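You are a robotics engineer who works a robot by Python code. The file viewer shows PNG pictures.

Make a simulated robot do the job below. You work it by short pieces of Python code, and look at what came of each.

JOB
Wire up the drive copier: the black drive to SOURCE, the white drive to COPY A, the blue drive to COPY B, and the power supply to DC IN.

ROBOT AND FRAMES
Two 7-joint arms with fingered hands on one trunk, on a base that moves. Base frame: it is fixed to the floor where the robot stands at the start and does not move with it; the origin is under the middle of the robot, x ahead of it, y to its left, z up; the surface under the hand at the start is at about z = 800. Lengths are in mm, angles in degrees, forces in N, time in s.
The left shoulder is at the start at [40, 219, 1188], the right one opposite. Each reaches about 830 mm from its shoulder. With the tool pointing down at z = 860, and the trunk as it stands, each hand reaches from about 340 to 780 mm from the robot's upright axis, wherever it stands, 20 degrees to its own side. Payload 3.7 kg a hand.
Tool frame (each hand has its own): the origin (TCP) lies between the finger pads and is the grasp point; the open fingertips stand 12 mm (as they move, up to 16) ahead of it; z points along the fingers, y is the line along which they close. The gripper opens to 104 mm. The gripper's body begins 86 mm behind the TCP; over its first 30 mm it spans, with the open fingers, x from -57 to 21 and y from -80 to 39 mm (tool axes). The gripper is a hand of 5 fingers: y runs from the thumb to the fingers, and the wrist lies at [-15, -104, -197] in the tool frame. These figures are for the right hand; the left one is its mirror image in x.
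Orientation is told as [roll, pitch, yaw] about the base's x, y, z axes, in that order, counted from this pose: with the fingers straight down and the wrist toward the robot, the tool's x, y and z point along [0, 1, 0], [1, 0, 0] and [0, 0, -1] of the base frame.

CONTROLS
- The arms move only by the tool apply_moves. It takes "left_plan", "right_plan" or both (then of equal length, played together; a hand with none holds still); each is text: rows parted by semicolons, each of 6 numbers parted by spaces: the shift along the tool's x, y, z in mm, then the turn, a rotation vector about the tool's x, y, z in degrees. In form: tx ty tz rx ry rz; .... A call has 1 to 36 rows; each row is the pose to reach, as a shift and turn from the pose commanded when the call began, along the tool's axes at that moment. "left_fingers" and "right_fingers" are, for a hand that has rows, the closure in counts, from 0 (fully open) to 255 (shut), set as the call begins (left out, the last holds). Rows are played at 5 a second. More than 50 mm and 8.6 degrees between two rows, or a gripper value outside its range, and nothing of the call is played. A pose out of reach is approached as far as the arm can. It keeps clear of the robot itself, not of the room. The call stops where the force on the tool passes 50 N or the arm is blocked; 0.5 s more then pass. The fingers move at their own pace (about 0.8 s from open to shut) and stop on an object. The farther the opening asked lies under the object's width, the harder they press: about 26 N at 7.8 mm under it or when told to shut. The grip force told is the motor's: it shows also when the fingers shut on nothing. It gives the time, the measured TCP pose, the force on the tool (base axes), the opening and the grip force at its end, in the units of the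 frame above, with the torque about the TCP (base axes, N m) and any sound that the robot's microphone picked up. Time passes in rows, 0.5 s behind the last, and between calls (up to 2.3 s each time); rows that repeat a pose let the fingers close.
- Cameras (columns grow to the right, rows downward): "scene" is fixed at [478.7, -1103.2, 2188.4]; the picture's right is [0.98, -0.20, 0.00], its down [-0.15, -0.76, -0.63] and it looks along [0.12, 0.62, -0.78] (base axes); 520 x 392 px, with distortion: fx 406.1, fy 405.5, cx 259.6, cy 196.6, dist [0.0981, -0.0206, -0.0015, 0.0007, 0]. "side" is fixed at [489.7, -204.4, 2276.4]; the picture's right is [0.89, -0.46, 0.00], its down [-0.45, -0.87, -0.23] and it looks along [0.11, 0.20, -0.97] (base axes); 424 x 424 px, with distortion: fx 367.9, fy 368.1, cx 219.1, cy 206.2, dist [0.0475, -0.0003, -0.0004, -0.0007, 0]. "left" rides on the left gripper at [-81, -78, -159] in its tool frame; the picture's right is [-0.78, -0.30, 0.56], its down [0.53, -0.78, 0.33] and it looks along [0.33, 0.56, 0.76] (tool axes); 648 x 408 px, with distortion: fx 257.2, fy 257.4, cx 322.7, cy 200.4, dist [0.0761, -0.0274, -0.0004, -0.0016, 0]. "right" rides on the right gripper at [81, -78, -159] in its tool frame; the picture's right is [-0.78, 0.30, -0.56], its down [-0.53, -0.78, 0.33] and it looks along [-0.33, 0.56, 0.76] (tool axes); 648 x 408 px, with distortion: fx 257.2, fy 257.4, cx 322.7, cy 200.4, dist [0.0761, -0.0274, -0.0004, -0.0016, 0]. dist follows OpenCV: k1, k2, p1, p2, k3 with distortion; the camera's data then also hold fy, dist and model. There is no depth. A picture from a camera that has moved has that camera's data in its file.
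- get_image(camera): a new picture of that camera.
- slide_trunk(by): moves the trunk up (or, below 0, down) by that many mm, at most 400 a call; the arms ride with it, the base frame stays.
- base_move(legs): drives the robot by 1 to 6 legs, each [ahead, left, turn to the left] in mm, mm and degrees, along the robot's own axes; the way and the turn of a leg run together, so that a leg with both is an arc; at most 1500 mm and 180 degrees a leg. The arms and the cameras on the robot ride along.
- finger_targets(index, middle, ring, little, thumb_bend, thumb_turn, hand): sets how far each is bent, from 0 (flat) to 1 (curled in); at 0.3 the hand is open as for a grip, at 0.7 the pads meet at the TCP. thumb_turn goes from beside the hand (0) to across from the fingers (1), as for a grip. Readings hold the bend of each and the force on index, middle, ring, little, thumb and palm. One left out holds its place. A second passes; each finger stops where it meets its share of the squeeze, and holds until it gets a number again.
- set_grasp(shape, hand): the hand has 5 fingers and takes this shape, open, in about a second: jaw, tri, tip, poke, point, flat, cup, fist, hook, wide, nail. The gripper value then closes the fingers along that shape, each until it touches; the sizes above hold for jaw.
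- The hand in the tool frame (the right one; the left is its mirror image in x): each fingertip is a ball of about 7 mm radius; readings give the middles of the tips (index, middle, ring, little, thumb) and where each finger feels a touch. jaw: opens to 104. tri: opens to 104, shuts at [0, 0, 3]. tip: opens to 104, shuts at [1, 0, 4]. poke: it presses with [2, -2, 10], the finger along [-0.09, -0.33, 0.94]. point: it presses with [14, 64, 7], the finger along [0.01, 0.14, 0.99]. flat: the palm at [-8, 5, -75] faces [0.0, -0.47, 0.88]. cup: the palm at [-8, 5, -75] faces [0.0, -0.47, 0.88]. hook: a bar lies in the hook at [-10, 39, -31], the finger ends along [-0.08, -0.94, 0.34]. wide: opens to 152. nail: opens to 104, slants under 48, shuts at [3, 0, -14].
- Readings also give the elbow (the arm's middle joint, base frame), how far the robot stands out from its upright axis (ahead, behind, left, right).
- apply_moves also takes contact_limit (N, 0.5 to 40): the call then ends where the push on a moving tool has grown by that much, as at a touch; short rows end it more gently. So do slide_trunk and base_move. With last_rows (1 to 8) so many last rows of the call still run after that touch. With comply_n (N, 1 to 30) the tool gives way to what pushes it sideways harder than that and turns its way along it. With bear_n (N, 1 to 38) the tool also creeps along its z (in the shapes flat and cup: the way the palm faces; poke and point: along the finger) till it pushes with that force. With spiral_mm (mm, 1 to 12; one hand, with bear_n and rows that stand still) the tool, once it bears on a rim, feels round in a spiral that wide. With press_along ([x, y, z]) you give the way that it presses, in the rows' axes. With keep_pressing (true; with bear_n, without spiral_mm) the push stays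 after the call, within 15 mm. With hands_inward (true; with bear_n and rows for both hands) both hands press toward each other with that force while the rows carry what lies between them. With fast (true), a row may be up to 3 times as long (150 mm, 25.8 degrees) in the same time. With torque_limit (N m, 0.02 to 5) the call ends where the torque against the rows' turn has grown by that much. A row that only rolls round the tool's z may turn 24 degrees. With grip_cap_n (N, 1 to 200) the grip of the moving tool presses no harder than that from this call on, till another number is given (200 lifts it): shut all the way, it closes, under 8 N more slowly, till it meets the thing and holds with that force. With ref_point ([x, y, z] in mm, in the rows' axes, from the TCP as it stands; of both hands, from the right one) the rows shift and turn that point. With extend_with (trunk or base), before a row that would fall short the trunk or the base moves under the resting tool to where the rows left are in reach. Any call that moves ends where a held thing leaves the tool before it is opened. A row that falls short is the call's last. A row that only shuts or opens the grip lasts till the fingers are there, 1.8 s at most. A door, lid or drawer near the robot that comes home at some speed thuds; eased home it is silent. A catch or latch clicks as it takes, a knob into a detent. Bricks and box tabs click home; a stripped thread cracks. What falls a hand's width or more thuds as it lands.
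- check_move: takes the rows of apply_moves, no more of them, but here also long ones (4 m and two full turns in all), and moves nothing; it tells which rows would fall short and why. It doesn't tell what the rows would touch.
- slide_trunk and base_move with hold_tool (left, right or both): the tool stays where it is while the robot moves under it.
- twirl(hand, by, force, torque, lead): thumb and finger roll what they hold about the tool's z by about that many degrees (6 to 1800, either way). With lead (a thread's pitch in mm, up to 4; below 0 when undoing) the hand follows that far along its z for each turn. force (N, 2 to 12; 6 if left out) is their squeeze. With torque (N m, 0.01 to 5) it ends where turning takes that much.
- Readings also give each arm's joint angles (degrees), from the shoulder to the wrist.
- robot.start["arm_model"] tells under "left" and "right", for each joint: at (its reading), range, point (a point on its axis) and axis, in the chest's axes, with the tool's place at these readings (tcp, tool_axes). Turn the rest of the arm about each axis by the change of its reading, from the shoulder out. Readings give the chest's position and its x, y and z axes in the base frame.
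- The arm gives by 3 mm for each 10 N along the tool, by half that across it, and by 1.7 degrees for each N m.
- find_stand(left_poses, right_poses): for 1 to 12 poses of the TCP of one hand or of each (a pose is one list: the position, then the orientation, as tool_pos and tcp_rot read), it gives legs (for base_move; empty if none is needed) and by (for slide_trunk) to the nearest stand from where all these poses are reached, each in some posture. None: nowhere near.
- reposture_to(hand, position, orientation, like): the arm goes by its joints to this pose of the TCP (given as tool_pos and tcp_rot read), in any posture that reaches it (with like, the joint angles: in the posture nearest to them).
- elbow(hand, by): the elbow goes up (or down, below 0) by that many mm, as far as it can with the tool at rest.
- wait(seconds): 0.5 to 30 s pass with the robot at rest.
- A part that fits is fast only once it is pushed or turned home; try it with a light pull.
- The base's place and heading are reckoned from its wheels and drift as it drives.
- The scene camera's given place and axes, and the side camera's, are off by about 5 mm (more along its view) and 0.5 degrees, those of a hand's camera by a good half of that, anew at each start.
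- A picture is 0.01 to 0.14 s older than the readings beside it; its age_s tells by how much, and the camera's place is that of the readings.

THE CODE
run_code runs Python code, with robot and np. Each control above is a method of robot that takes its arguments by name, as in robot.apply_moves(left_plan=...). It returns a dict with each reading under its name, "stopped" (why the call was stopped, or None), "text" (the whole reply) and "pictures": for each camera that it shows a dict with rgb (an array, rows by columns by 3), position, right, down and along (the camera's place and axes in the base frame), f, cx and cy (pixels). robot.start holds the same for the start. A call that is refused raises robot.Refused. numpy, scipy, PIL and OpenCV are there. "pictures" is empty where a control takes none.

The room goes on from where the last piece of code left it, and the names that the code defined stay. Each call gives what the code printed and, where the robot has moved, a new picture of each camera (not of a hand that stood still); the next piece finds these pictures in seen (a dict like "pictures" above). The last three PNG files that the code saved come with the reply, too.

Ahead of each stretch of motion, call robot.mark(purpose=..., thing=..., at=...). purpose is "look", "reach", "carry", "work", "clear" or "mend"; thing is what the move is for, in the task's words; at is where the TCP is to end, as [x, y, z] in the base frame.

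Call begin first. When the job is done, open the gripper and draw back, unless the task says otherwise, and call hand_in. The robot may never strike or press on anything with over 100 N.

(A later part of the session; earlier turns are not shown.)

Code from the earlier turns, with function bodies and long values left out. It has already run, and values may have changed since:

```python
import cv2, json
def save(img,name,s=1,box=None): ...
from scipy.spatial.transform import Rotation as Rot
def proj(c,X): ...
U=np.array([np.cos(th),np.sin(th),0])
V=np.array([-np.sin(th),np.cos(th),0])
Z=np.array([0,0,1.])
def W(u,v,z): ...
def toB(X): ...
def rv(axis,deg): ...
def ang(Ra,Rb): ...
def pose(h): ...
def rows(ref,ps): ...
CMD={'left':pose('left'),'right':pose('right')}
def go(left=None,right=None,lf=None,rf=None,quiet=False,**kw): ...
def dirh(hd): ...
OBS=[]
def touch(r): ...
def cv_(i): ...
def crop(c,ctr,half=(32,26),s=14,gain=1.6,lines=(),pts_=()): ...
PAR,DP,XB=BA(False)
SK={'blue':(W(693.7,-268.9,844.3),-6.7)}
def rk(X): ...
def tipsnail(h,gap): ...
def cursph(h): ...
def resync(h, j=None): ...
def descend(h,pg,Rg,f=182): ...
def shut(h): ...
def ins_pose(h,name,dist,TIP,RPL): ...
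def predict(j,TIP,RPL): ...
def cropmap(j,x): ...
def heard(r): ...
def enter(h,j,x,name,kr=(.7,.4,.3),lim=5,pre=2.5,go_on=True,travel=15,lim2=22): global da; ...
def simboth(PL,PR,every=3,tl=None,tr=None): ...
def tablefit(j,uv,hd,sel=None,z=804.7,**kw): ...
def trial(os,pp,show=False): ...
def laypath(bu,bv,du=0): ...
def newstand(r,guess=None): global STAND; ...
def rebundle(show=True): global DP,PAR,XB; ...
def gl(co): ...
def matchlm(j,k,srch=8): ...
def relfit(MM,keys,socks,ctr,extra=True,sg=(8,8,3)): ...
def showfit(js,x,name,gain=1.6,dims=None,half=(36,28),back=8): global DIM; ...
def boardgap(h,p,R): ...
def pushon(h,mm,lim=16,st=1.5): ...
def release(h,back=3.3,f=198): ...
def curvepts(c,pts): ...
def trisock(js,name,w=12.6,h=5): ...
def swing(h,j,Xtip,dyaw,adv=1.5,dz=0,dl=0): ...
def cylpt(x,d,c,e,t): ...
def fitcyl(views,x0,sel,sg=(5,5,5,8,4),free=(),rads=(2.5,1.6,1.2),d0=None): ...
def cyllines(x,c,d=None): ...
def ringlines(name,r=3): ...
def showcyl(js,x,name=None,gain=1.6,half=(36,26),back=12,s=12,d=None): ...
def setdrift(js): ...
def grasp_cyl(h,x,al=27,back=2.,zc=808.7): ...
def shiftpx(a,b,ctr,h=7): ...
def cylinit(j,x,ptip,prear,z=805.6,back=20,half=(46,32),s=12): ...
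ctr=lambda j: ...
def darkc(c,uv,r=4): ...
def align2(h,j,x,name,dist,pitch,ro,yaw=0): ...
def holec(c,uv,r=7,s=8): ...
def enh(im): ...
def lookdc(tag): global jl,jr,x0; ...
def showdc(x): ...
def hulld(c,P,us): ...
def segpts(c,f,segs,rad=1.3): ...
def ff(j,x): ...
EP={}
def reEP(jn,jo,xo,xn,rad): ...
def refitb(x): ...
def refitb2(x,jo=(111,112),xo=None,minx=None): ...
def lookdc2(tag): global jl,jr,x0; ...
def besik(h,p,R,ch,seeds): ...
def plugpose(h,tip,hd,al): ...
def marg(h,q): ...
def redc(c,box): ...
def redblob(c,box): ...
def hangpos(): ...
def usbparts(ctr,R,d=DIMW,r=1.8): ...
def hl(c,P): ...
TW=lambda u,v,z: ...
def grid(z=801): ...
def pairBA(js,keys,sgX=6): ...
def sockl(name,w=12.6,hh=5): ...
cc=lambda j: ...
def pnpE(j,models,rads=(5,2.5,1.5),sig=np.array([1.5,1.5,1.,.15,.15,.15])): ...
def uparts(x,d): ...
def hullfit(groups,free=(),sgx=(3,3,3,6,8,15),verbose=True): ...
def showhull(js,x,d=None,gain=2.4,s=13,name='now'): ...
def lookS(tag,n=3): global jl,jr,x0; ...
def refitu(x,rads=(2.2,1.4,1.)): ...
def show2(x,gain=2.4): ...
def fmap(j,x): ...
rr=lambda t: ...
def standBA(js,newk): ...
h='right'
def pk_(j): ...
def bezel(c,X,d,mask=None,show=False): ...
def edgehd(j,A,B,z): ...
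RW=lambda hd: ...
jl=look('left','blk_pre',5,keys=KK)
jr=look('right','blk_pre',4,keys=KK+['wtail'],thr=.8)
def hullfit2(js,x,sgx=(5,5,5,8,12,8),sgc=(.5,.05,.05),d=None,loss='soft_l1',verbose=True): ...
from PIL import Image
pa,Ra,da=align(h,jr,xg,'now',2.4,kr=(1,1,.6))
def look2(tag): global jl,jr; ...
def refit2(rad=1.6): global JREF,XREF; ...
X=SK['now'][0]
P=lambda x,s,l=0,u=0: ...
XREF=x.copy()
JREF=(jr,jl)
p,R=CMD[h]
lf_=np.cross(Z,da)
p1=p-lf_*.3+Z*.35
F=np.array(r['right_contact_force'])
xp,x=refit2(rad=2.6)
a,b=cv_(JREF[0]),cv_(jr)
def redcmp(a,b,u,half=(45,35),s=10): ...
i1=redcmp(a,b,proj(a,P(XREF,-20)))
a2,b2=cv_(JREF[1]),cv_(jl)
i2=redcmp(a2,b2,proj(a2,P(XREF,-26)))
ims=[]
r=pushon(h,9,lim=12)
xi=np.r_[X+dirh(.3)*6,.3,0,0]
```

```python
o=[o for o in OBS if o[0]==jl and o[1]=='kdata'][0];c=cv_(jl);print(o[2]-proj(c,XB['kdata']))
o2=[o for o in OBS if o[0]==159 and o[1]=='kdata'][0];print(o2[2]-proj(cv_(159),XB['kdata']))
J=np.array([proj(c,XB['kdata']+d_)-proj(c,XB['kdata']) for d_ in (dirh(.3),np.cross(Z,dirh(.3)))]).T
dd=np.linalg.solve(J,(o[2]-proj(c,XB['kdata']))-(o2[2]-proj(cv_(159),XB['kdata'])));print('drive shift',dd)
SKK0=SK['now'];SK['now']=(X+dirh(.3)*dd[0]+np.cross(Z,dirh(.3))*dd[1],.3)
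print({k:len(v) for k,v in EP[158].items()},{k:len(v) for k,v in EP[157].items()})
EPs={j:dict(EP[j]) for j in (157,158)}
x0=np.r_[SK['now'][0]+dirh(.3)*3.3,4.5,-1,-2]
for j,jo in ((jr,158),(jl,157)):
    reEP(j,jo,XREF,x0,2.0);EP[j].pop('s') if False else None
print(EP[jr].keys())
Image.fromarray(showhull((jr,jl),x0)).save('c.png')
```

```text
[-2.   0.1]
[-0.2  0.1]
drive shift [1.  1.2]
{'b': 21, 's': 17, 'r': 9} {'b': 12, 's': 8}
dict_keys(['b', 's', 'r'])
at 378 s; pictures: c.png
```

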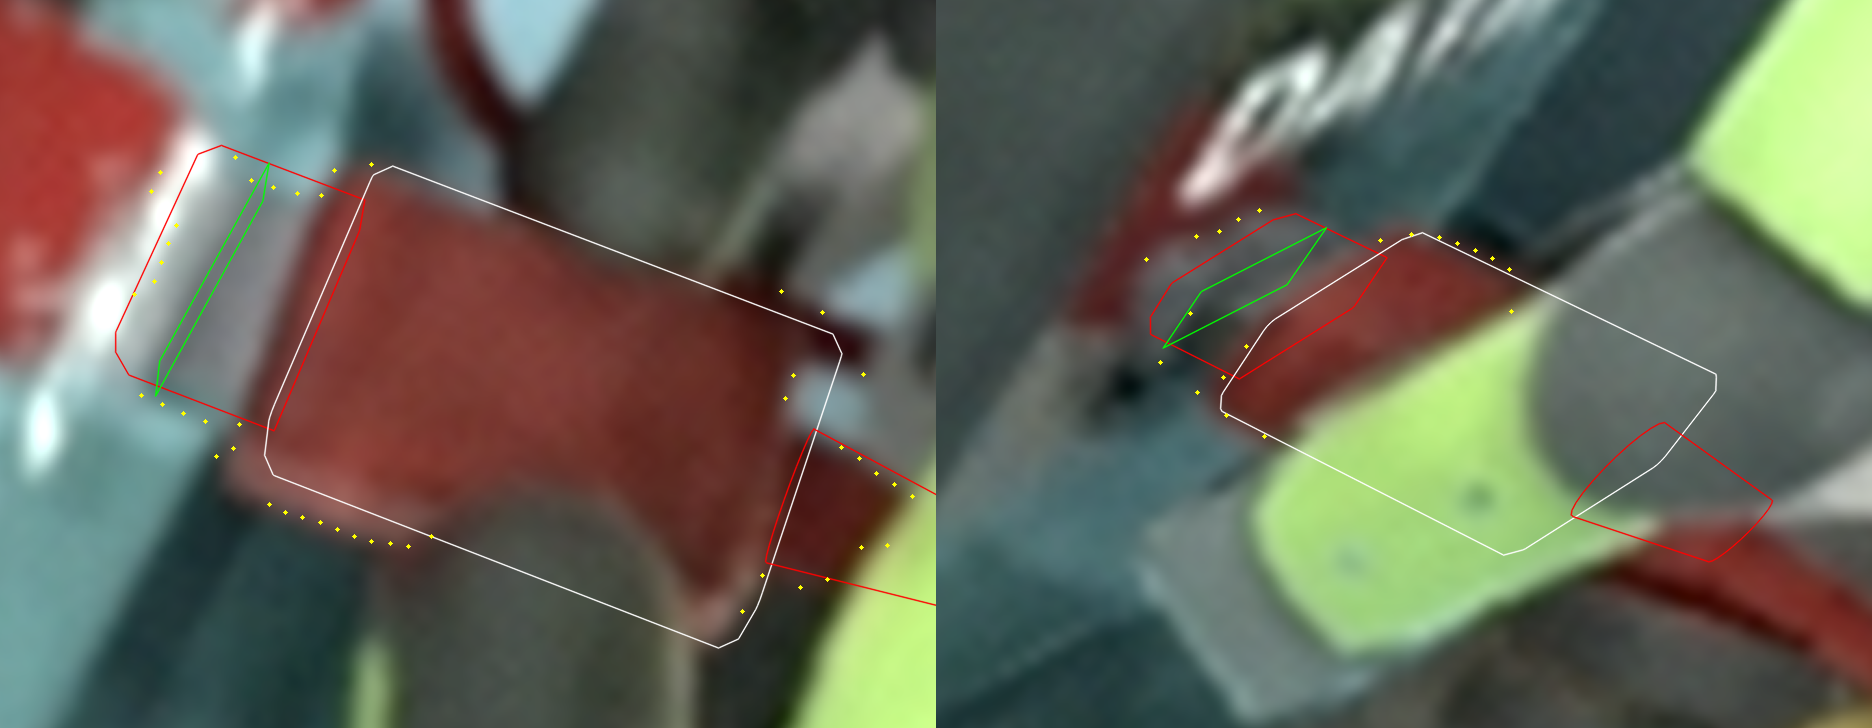

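```python
x0=np.r_[SK['now'][0]+dirh(.3)*5.3,5,-1,-2]
for it in range(2):
    for j,jo in ((jr,158),(jl,157)):
        reEP(j,jo,XREF,x0,1.8);EP[j].pop('s')
    x0,s=hullfit2((jr,jl),x0,sgx=(2,1,.5,4,5,3))
Image.fromarray(showhull((jr,jl),x0)).save('c.png')
print(toB(CMD[h][0]),toB(pose(h)[0]),ang(CMD[h][1],pose(h)[1]),Rot.from_matrix(pose(h)[1]@CMD[h][1].T).as_rotvec(degrees=True))
```

```text
now along 4.56 left 2.02 up -0.11  dyaw 4.8 pitch -5.9 roll -1.2
   cost 32.3 camoff [ 0.7  0.  -0. ] bias [ 0.2  0.  -0.1  0. ] sd [0.4 0.2 0.4 0.7 1.6 2.3]
now along 3.94 left 2.22 up -0.31  dyaw 4.3 pitch -7.7 roll -2.9
   cost 32.5 camoff [ 1.  0. -0.] bias [-0.  -0.  -0.1  0. ] sd [0.3 0.3 0.4 0.8 1.8 2.5]
[677.1 194.4 833.3] [673.3 193.9 833.3] 0.4742573837445362 [0.2 0.4 0.2]
at 378 s; pictures: c.png
```

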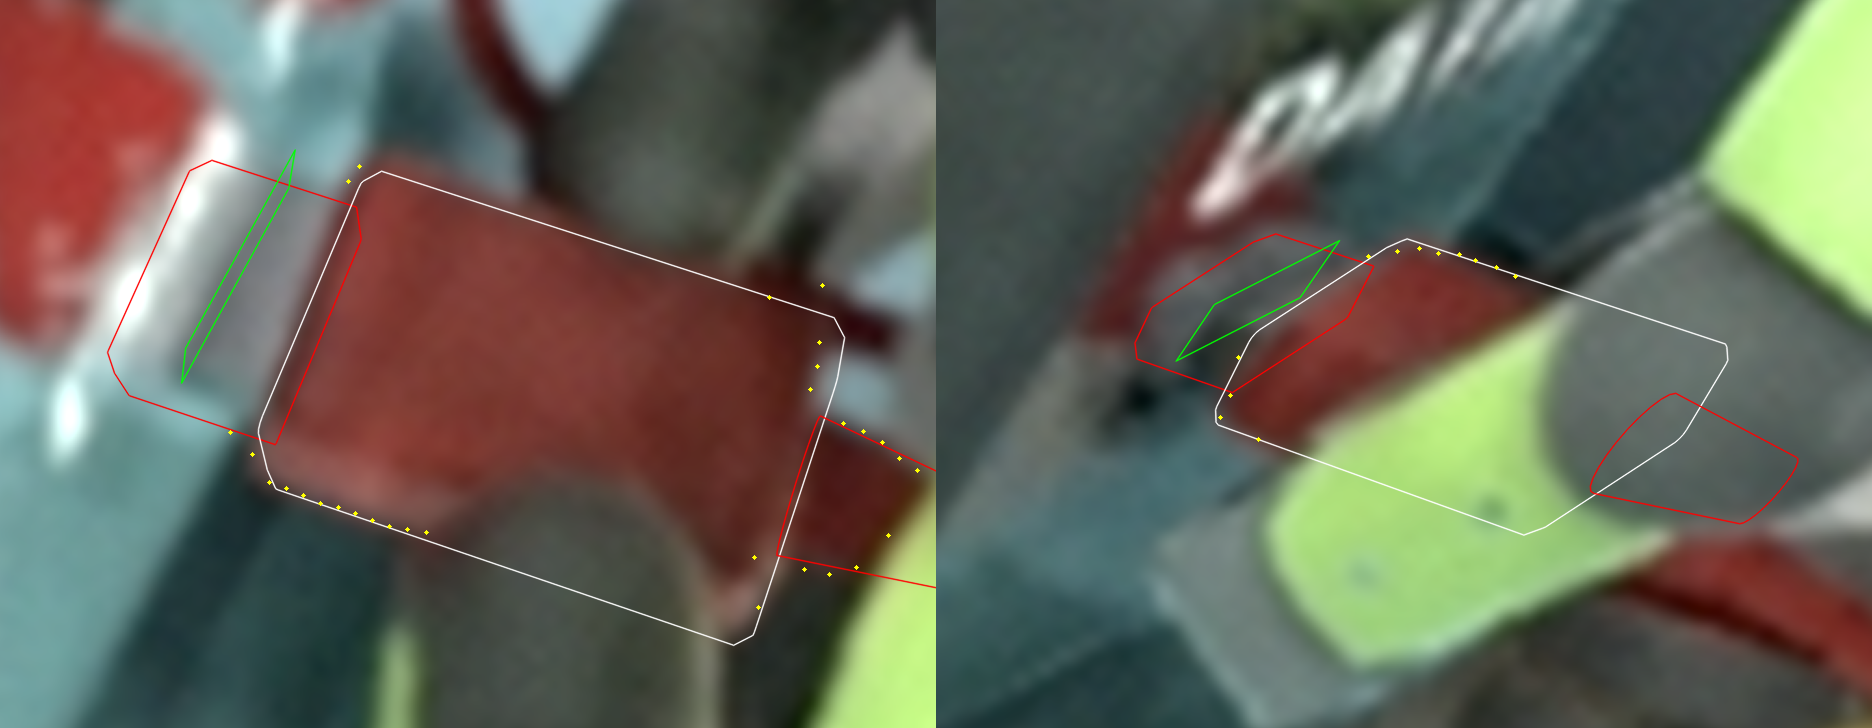

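```python
p,R=CMD[h]
r=go(**{h:[(p-da*1.2+lf_*1.4,R),(p-da*1.4+lf_*3.0,R)]},quiet=True)
F=np.array(r['right_contact_force']);print(toB(pose(h)[0]).round(1),'F along %.1f left %.1f up %.1f'%(F@da,F@lf_,F[2]),r['right_torque'],heard(r),r['stopped'],touch(r))
look2('k5')
def drvshift():
    o=[o for o in OBS if o[0]==jl and o[1]=='kdata'][0];c=cv_(jl)
    dd=np.linalg.solve(J,(o[2]-proj(c,XB['kdata']))-(o2[2]-proj(cv_(159),XB['kdata'])));print('drive shift',dd)
    SK['now']=(X+dirh(.3)*dd[0]+np.cross(Z,dirh(.3))*dd[1],.3)
drvshift()
xi=np.r_[SK['now'][0]+dirh(.3)*6,.3,0,0];Image.fromarray(showhull((jr,jl),xi)).save('c.png')
```

```text
[673.5 197.1 833.8] F along -9.6 left -1.7 up -0.3 [-0.06, -0.1, -0.01] [] None ['right_touch: [[0.0, 6.9, -8.9], -, -, -, [-0.3, -9.4, -10.7]]']
163 k5L left ['ofan 0.71-', 'kdata 0.93', 'pl2 0.98', 'g1 0.99', 'g2 1.00', 'g3 0.99', 'g5 0.99']
  pnp 163 [-0.58  0.49 -0.33  0.02 -0.1  -0.05] {'kdata': 4.87, 'pl2': 0.03, 'g1': 0.04, 'g2': 0.18, 'g3': 0.19, 'g5': 0.09}
164 k5R right []
drive shift [1.1 4.5]
at 379 s; pictures: scene, right, side, c.png
```

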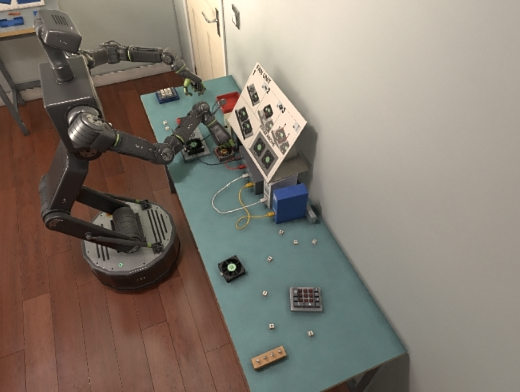

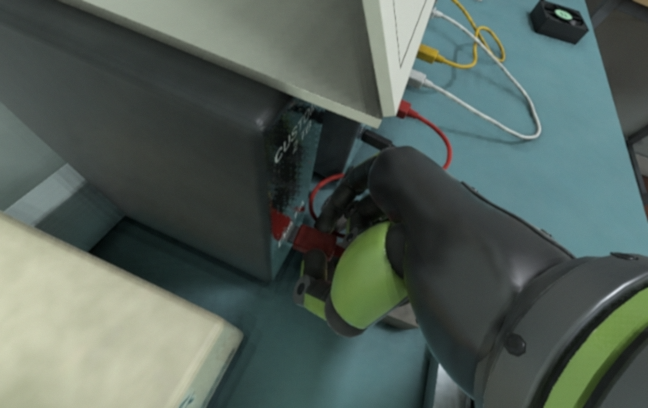

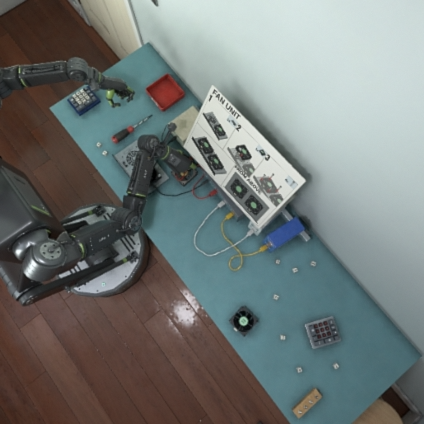

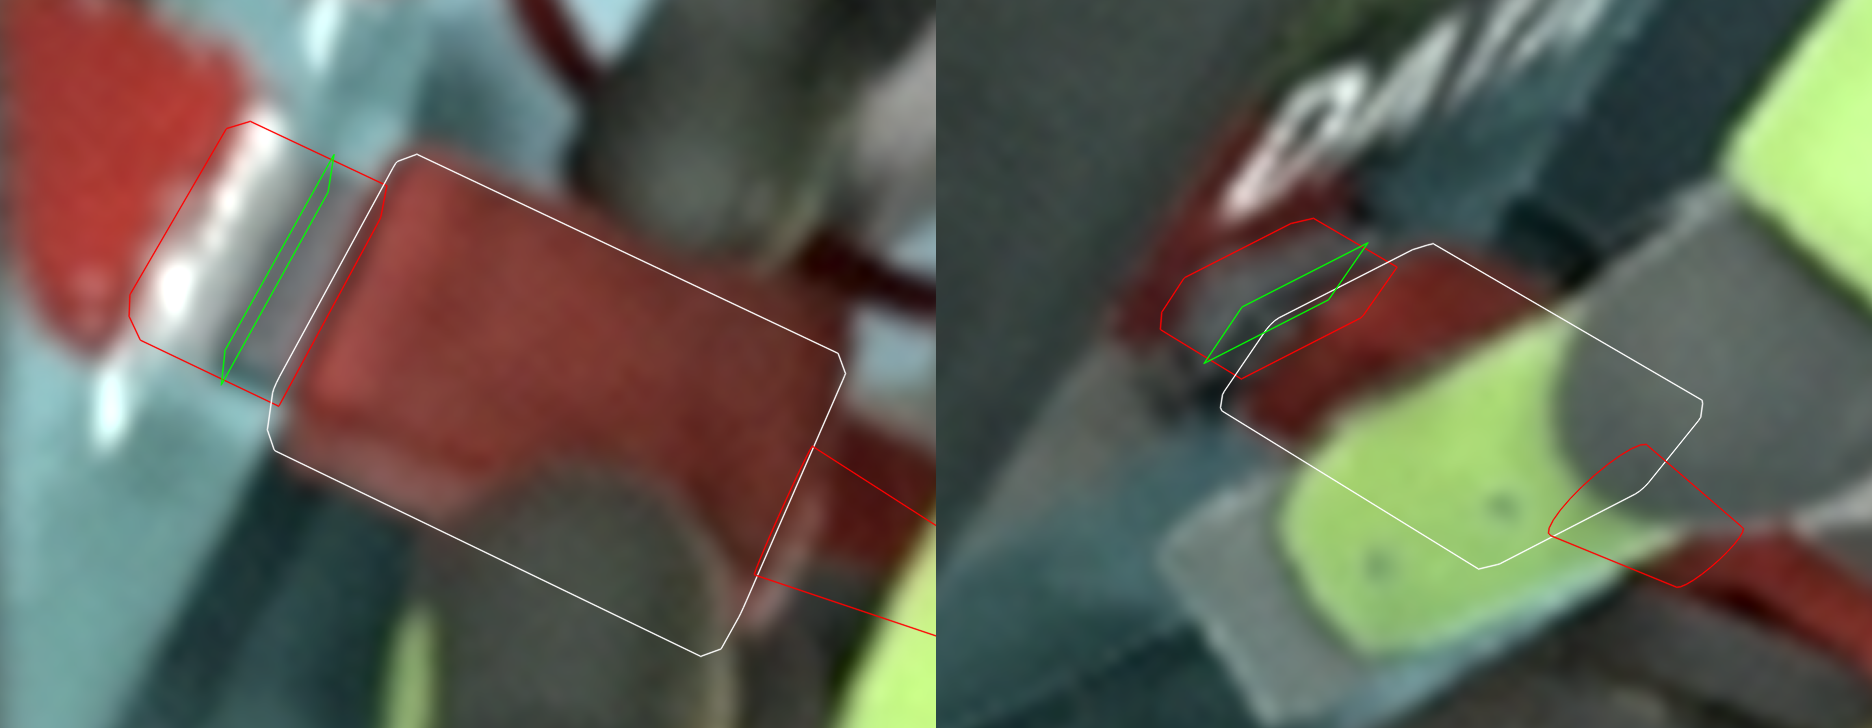

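```python
ims=[]
for j in (156,158,jr):
    c=cv_(j)
    g=cv2.GaussianBlur(c['rgb'].astype(np.float32),(0,0),.7)
    pts=[]
    for u_ in np.arange(706,800,6.):
        # search across the left foot line of the black drive
        vs=np.arange(205,235,.1);Pw=np.array([W(u_,v_,801.5) for v_ in vs]);uv=proj(c,Pw).reshape(-1,2).astype(np.float32)
        s_=cv2.remap(g,uv[None,:,0],uv[None,:,1],cv2.INTER_CUBIC)[0];q=s_[:,2]-s_[:,0];dq=np.gradient(q);k=dq.argmax();pts.append((u_,vs[k]))
    pts=np.array(pts);a_,b_=np.polyfit(pts[:,0]-700,pts[:,1],1);print(j,'heading %.2f v at 700 %.1f'%(np.degrees(np.arctan(a_)),b_),(pts[:,1]-np.polyval([a_,b_],pts[:,0]-700)).round(1))
x0=np.r_[SK['now'][0]+dirh(.3)*5,5,-1,-2]
for it in range(2):
    for j,jo in ((jr,158),(jl,157)):
        reEP(j,jo,XREF,x0,1.8);EP[j].pop('s')
    x0,s=hullfit2((jr,jl),x0,sgx=(2,1,.5,4,2,3))
Image.fromarray(showhull((jr,jl),x0)).save('c.png')
print(r['right_joints'] if 'right_joints' in r else [k for k in r])
```

```text
156 heading -3.19 v at 700 228.6 [ -3.4   0.1   5.2   7.3   6.9 -11.1   0.5 -14.2   2.    2.4   2.7   2.1   2.7 -10.9   3.2   4.6]
158 heading -7.30 v at 700 232.5 [ -5.8  -1.3   3.1   4.1  -1.5  -1.8   0.7   0.7   1.    1.1   3.8   2.3   4.  -11.6   6.9  -5.7]
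164 heading -0.71 v at 700 227.1 [ 4.1  4.4  5.7 -7.8  5.  -4.4 -7.6 -8.3 -2.5 -8.9  6.3  6.5  5.1  6.3  5.7 -9.6]
now along 4.63 left 1.62 up 0.37  dyaw 5.5 pitch -2.7 roll -1.6
   cost 26.8 camoff [ 0.7  0.  -0. ] bias [ 0.3  0.  -0.   0. ] sd [0.3 0.2 0.4 0.7 1.5 2.2]
now along 4.57 left 1.70 up 0.45  dyaw 5.4 pitch -2.9 roll -0.8
   cost 30.8 camoff [0.8 0.  0. ] bias [ 0.3 -0.   0.   0. ] sd [0.4 0.2 0.3 0.6 1.4 2.3]
['stopped', 'text', 'time', 'left_tool_pos', 'left_tcp_rot', 'left_contact_force', 'left_torque', 'left_finger_gap', 'left_finger_force', 'left_shape', 'left_bend', 'left_finger forces', 'left_fingertips', 'left_joint angles', 'left_elbow', 'right_tool_pos', 'right_tcp_rot', 'right_contact_force', 'right_torque', 'right_finger_gap', 'right_finger_force', 'right_shape', 'right_bend', 'right_finger forces', 'right_fingertips', 'right_touch', 'right_joint angles', 'right_elbow', "right joints allow a turn about the tool's z of", 'trunk travel left (down, up)', 'robot x, y, heading', 'stands out', 'chest position', 'chest axes', 'pictures']
at 379 s; pictures: c.png
```

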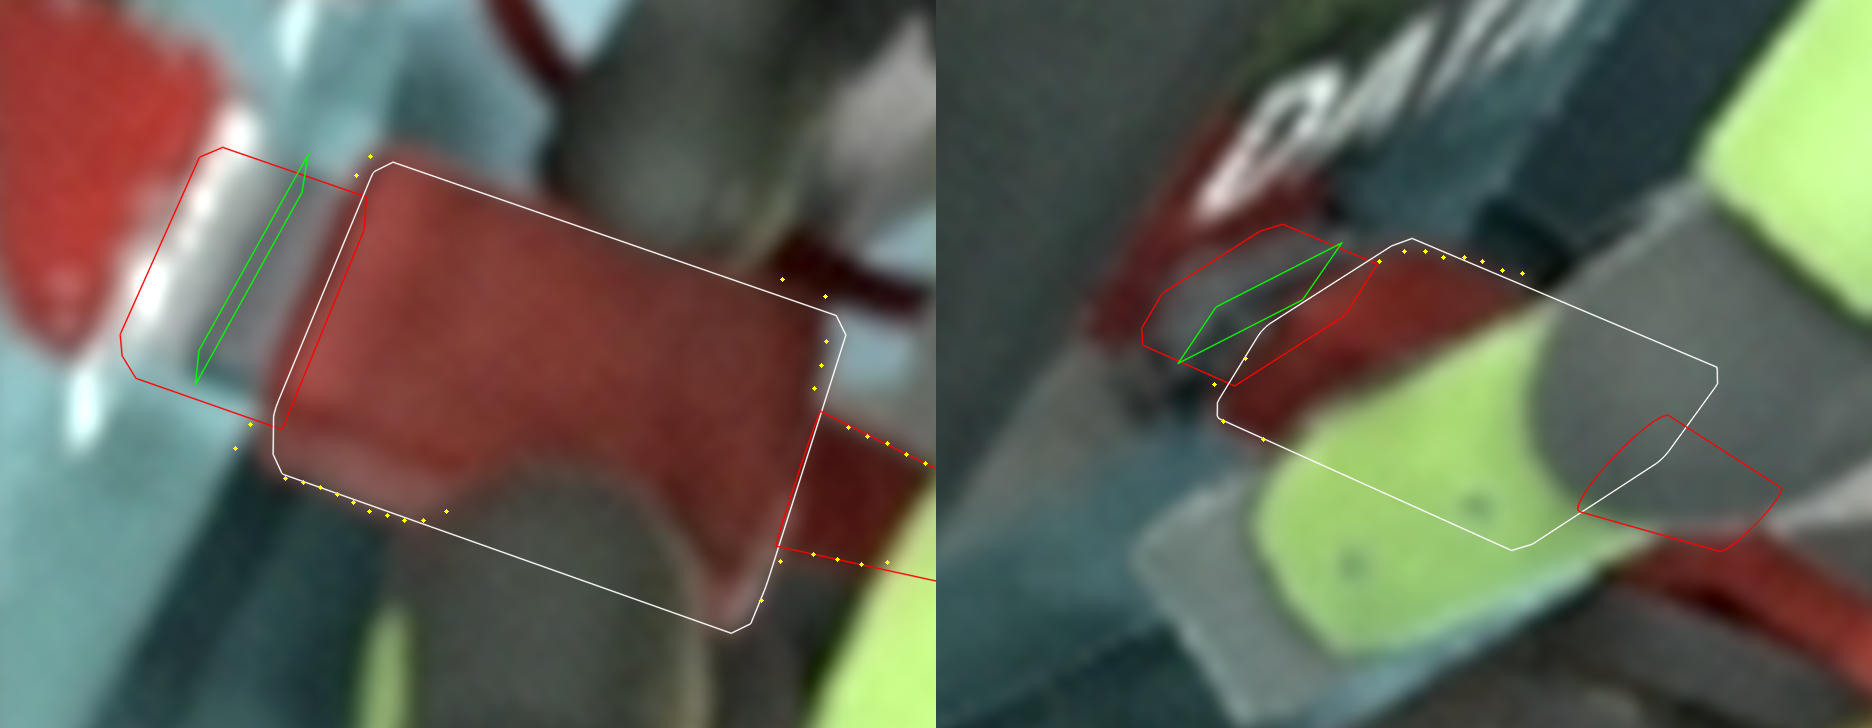

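```python
def tv(c,u0,u1,v0,v1,z,s=4,gain=3):
    uu,vv=np.meshgrid(np.arange(u1,u0,-1/s),np.arange(v1,v0,-1/s),indexing='ij')
    Pw=W(0,0,z)+uu[...,None]*U+vv[...,None]*V;uv=proj(c,Pw.reshape(-1,3)).reshape(uu.shape+(2,)).astype(np.float32)
    im=np.clip(cv2.remap(c['rgb'].astype(np.float32),uv[...,0],uv[...,1],cv2.INTER_CUBIC)*gain,0,255).astype(np.uint8).copy()
    for v_ in range(int(np.ceil(v0/10)*10),v1,10): cv2.line(im,(int((v1-v_)*s),0),(int((v1-v_)*s),12),(255,255,0),1);cv2.putText(im,str(v_),(int((v1-v_)*s)-12,26),0,.35,(255,255,0))
    for u_ in range(int(np.ceil(u0/10)*10),u1,10): cv2.putText(im,str(u_),(0,int((u1-u_)*s)+4),0,.35,(255,255,0))
    return im
Image.fromarray(np.hstack([tv(cv_(j),680,850,190,280,800.5,5) for j in (156,158,162,jr)])).save('a.png')
print(r['right_joint angles'],r['right_fingertips'])
```

```text
[43.8, -1.0, -42.2, 65.7, -14.9, -98.4, 124.8] [[4.5, 12.4, -12.4], [-7.7, -2.0, -59.4], [-24.7, -4.7, -65.3], [-37.2, -5.0, -70.9], [1.8, -14.7, -14.6]]
at 379 s; pictures: a.png
```

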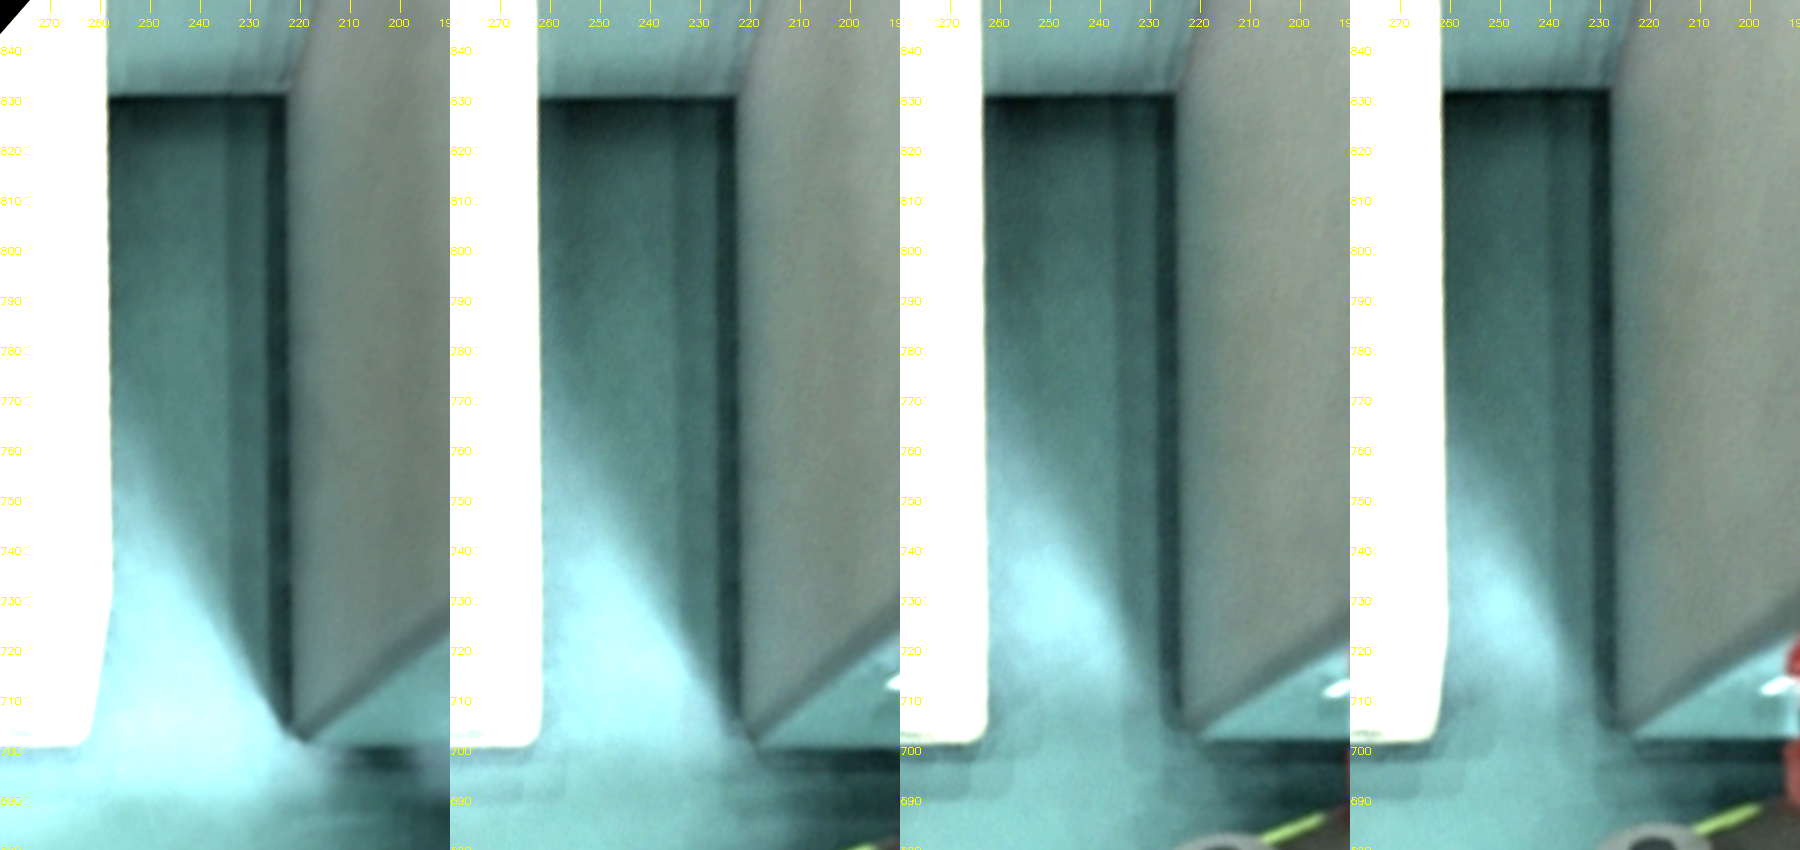

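```python
p,R=CMD[h];pm_,_=pose(h)
piv=pm_+dirh(5.4)*23.0*1.0
piv=pm_+rv(Z,5.4)@da*23
ps=[]
for a_ in (-2,-4,-5.6):
    Q=rv(Z,a_);ps.append((piv+Q@(pm_-piv)+(p-pm_),Q@R))
print(toB(ps[-1][0]),toB(p))
print(robot.check_move(right_plan=rows(CMD[h],ps+[(ps[-1][0]+da*10,ps[-1][1])]))['text'][:300])
r=go(**{h:ps},quiet=True)
F=np.array(r['right_contact_force']);print(toB(pose(h)[0]).round(1),'F along %.1f left %.1f up %.1f'%(F@da,F@lf_,F[2]),r['right_torque'],heard(r),r['stopped'],touch(r))
look2('k6');drvshift()
xi=np.r_[SK['now'][0]+dirh(.3)*6,.3,0,0];Image.fromarray(showhull((jr,jl),xi)).save('c.png')
```

```text
[675.6 199.7 833.3] [675.7 197.4 833.3]
every row is in reach
right fingertips at the last pose, as now bent (base frame): [[635.0, 316.0, 847.0], [602.0, 322.0, 884.0], [584.0, 320.0, 883.0], [571.0, 319.0, 882.0], [627.0, 342.0, 849.0]]
[672.8 200.  833.6] F along -8.2 left -1.7 up -1.1 [-0.07, -0.08, 0.0] [] None ['right_touch: [[-0.1, 6.5, -9.0], -, -, -, [1.1, -10.2, -11.3]]']
165 k6L left ['kdata 0.95', 'pl2 0.95', 'g1 0.99', 'g2 0.99', 'g3 1.00', 'g5 1.00']
  pnp 165 [-0.77  0.51  0.5  -0.01 -0.2  -0.1 ] {'kdata': 4.77, 'pl2': 0.07, 'g1': 0.02, 'g2': 0.18, 'g3': 0.18, 'g5': 0.04}
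166 k6R right []
drive shift [1.1 4.4]
at 380 s; pictures: scene, right, side, c.png
```

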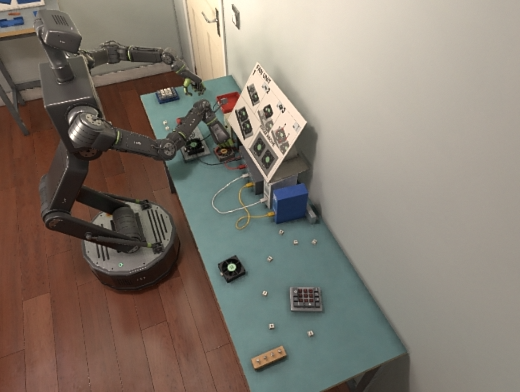

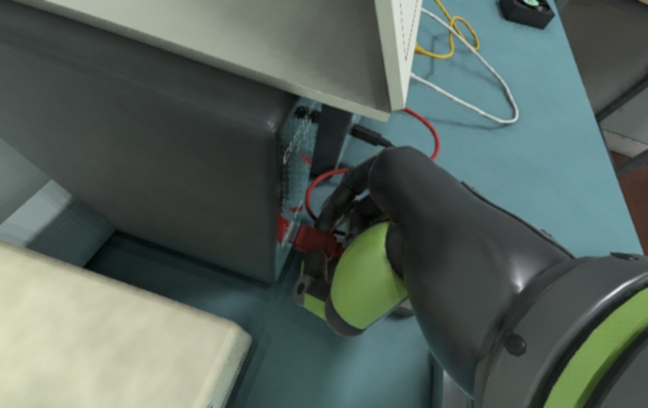

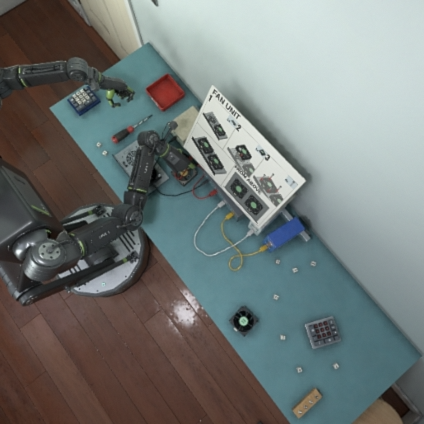

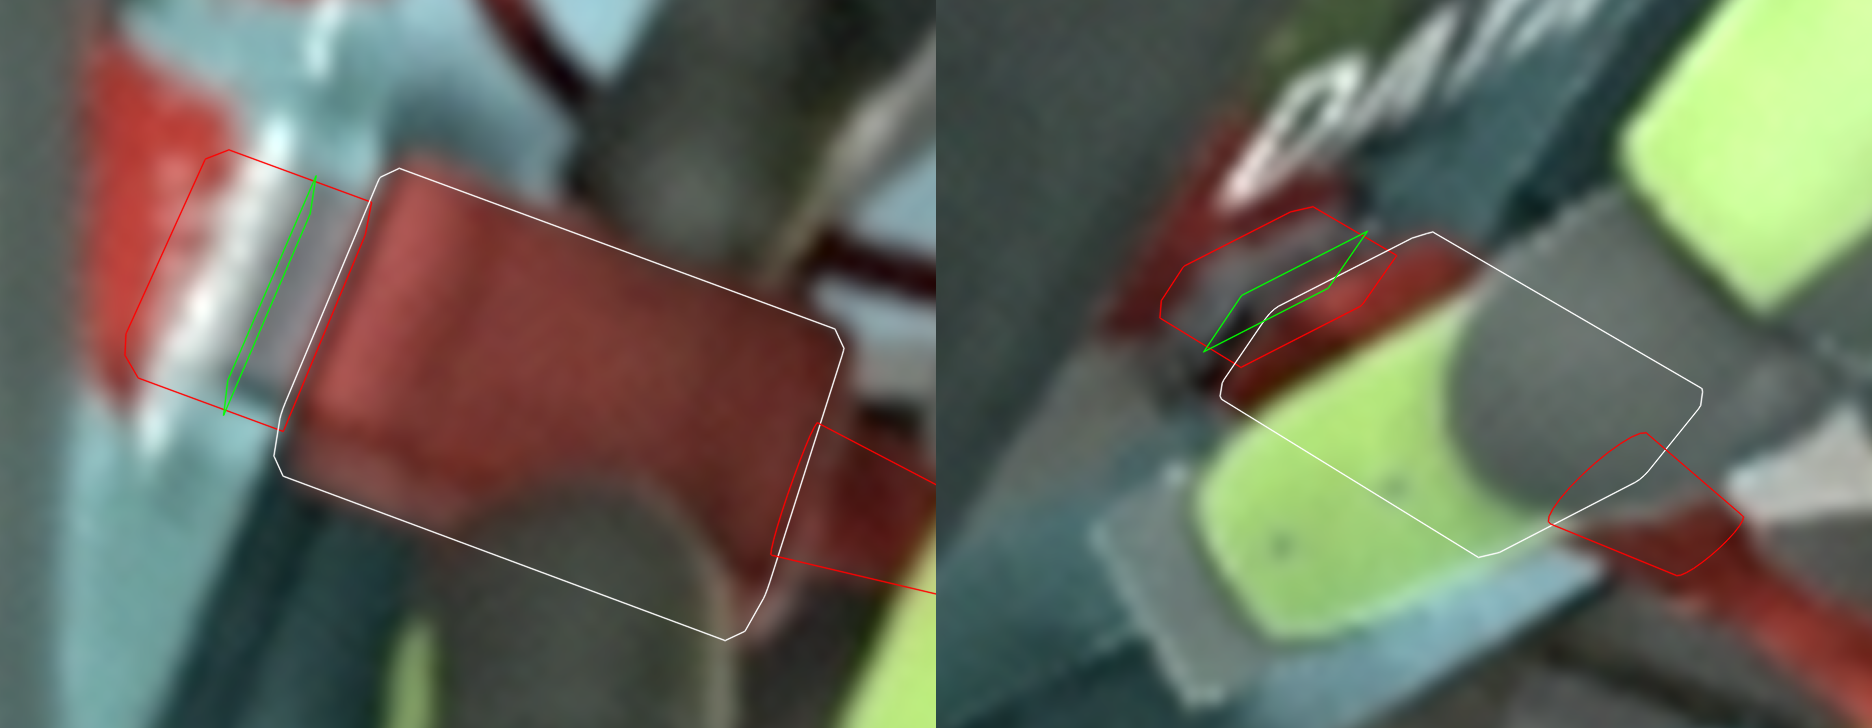

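```python
p,R=CMD[h]
r=go(**{h:[(p+da*s-lf_*.5-Z*.2,R) for s in np.arange(1.5,7.6,1.5)]},contact_limit=10,quiet=True)
F=np.array(r['right_contact_force']);print(toB(pose(h)[0]).round(1),'F along %.1f left %.1f up %.1f'%(F@da,F@lf_,F[2]),r['right_torque'],heard(r),r['stopped'],touch(r))
look2('k7');drvshift()
xi=np.r_[SK['now'][0]+dirh(.3)*9,.3,0,0];Image.fromarray(showhull((jr,jl),xi)).save('c.png')
```

```text
[677.2 200.1 833.9] F along -15.9 left -0.9 up 0.8 [-0.02, -0.15, 0.01] ['heard: snap'] None ['right_touch: [[0.4, 6.7, -9.3], -, -, -, [0.5, -9.8, -10.2]]']
167 k7L left ['pl2 0.94', 'g1 0.99', 'g2 1.00', 'g3 0.99', 'g5 1.00']
  pnp 167 [-0.59 -0.62 -0.64  0.03 -0.05 -0.19] {'pl2': 0.11, 'g1': 0.04, 'g2': 0.19, 'g3': 0.09, 'g5': 0.09}
168 k7R right []
Traceback (most recent call last):
  File "code228", line 4, in <module>
    look2('k7');drvshift()
                ~~~~~~~~^^
  File "code224", line 6, in drvshift
    o=[o for o in OBS if o[0]==jl and o[1]=='kdata'][0];c=cv_(jl)
      ~~~~~~~~~~~~~~~~~~~~~~~~~~~~~~~~~~~~~~~~~~~~~~^^^
IndexError: list index out of range
at 381 s; pictures: scene, right, side
```

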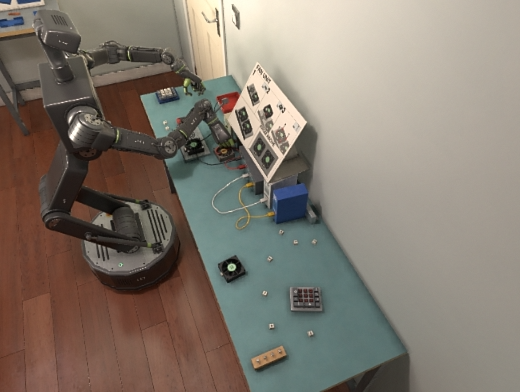

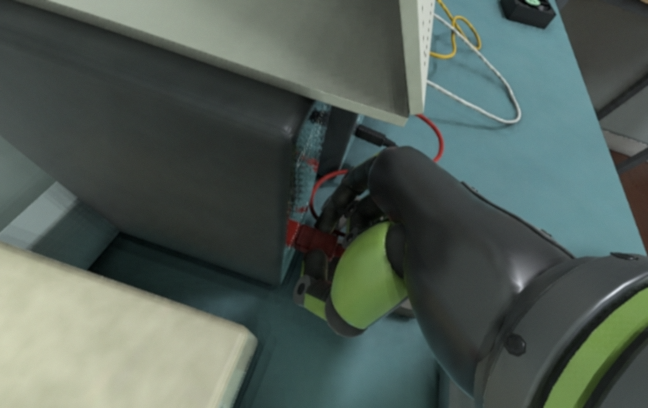

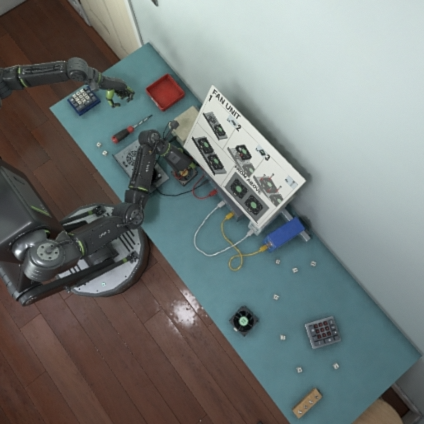

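```python
robot.mark(purpose='clear',thing='red plug in the black drive',at=[float(v) for v in CMD[h][0]-da*5])
r=release(h,back=4.8,f=192)
look2('k8')
c=cv_(jl);save(c['rgb'],'a.png',5,box=(520,0,648,150))
c=cv_(jr);save(np.clip(c['rgb']*1.6,0,255).astype(np.uint8),'b.png',5,box=(240,90,480,350))
```

```text
relaxed [-7.8, -2.2, 2.0]
26.3 [0.5, 0.1, -0.1] [] []
169 k8L left ['pl2 0.97', 'g1 0.99', 'g2 0.99', 'g3 0.99', 'g5 0.99']
  pnp 169 [-1.01  0.27  0.37  0.04 -0.09 -0.15] {'pl2': 0.16, 'g1': 0.05, 'g2': 0.25, 'g3': 0.11, 'g5': 0.09}
170 k8R right []
at 384 s; pictures: scene, right, side, a.png, b.png
```

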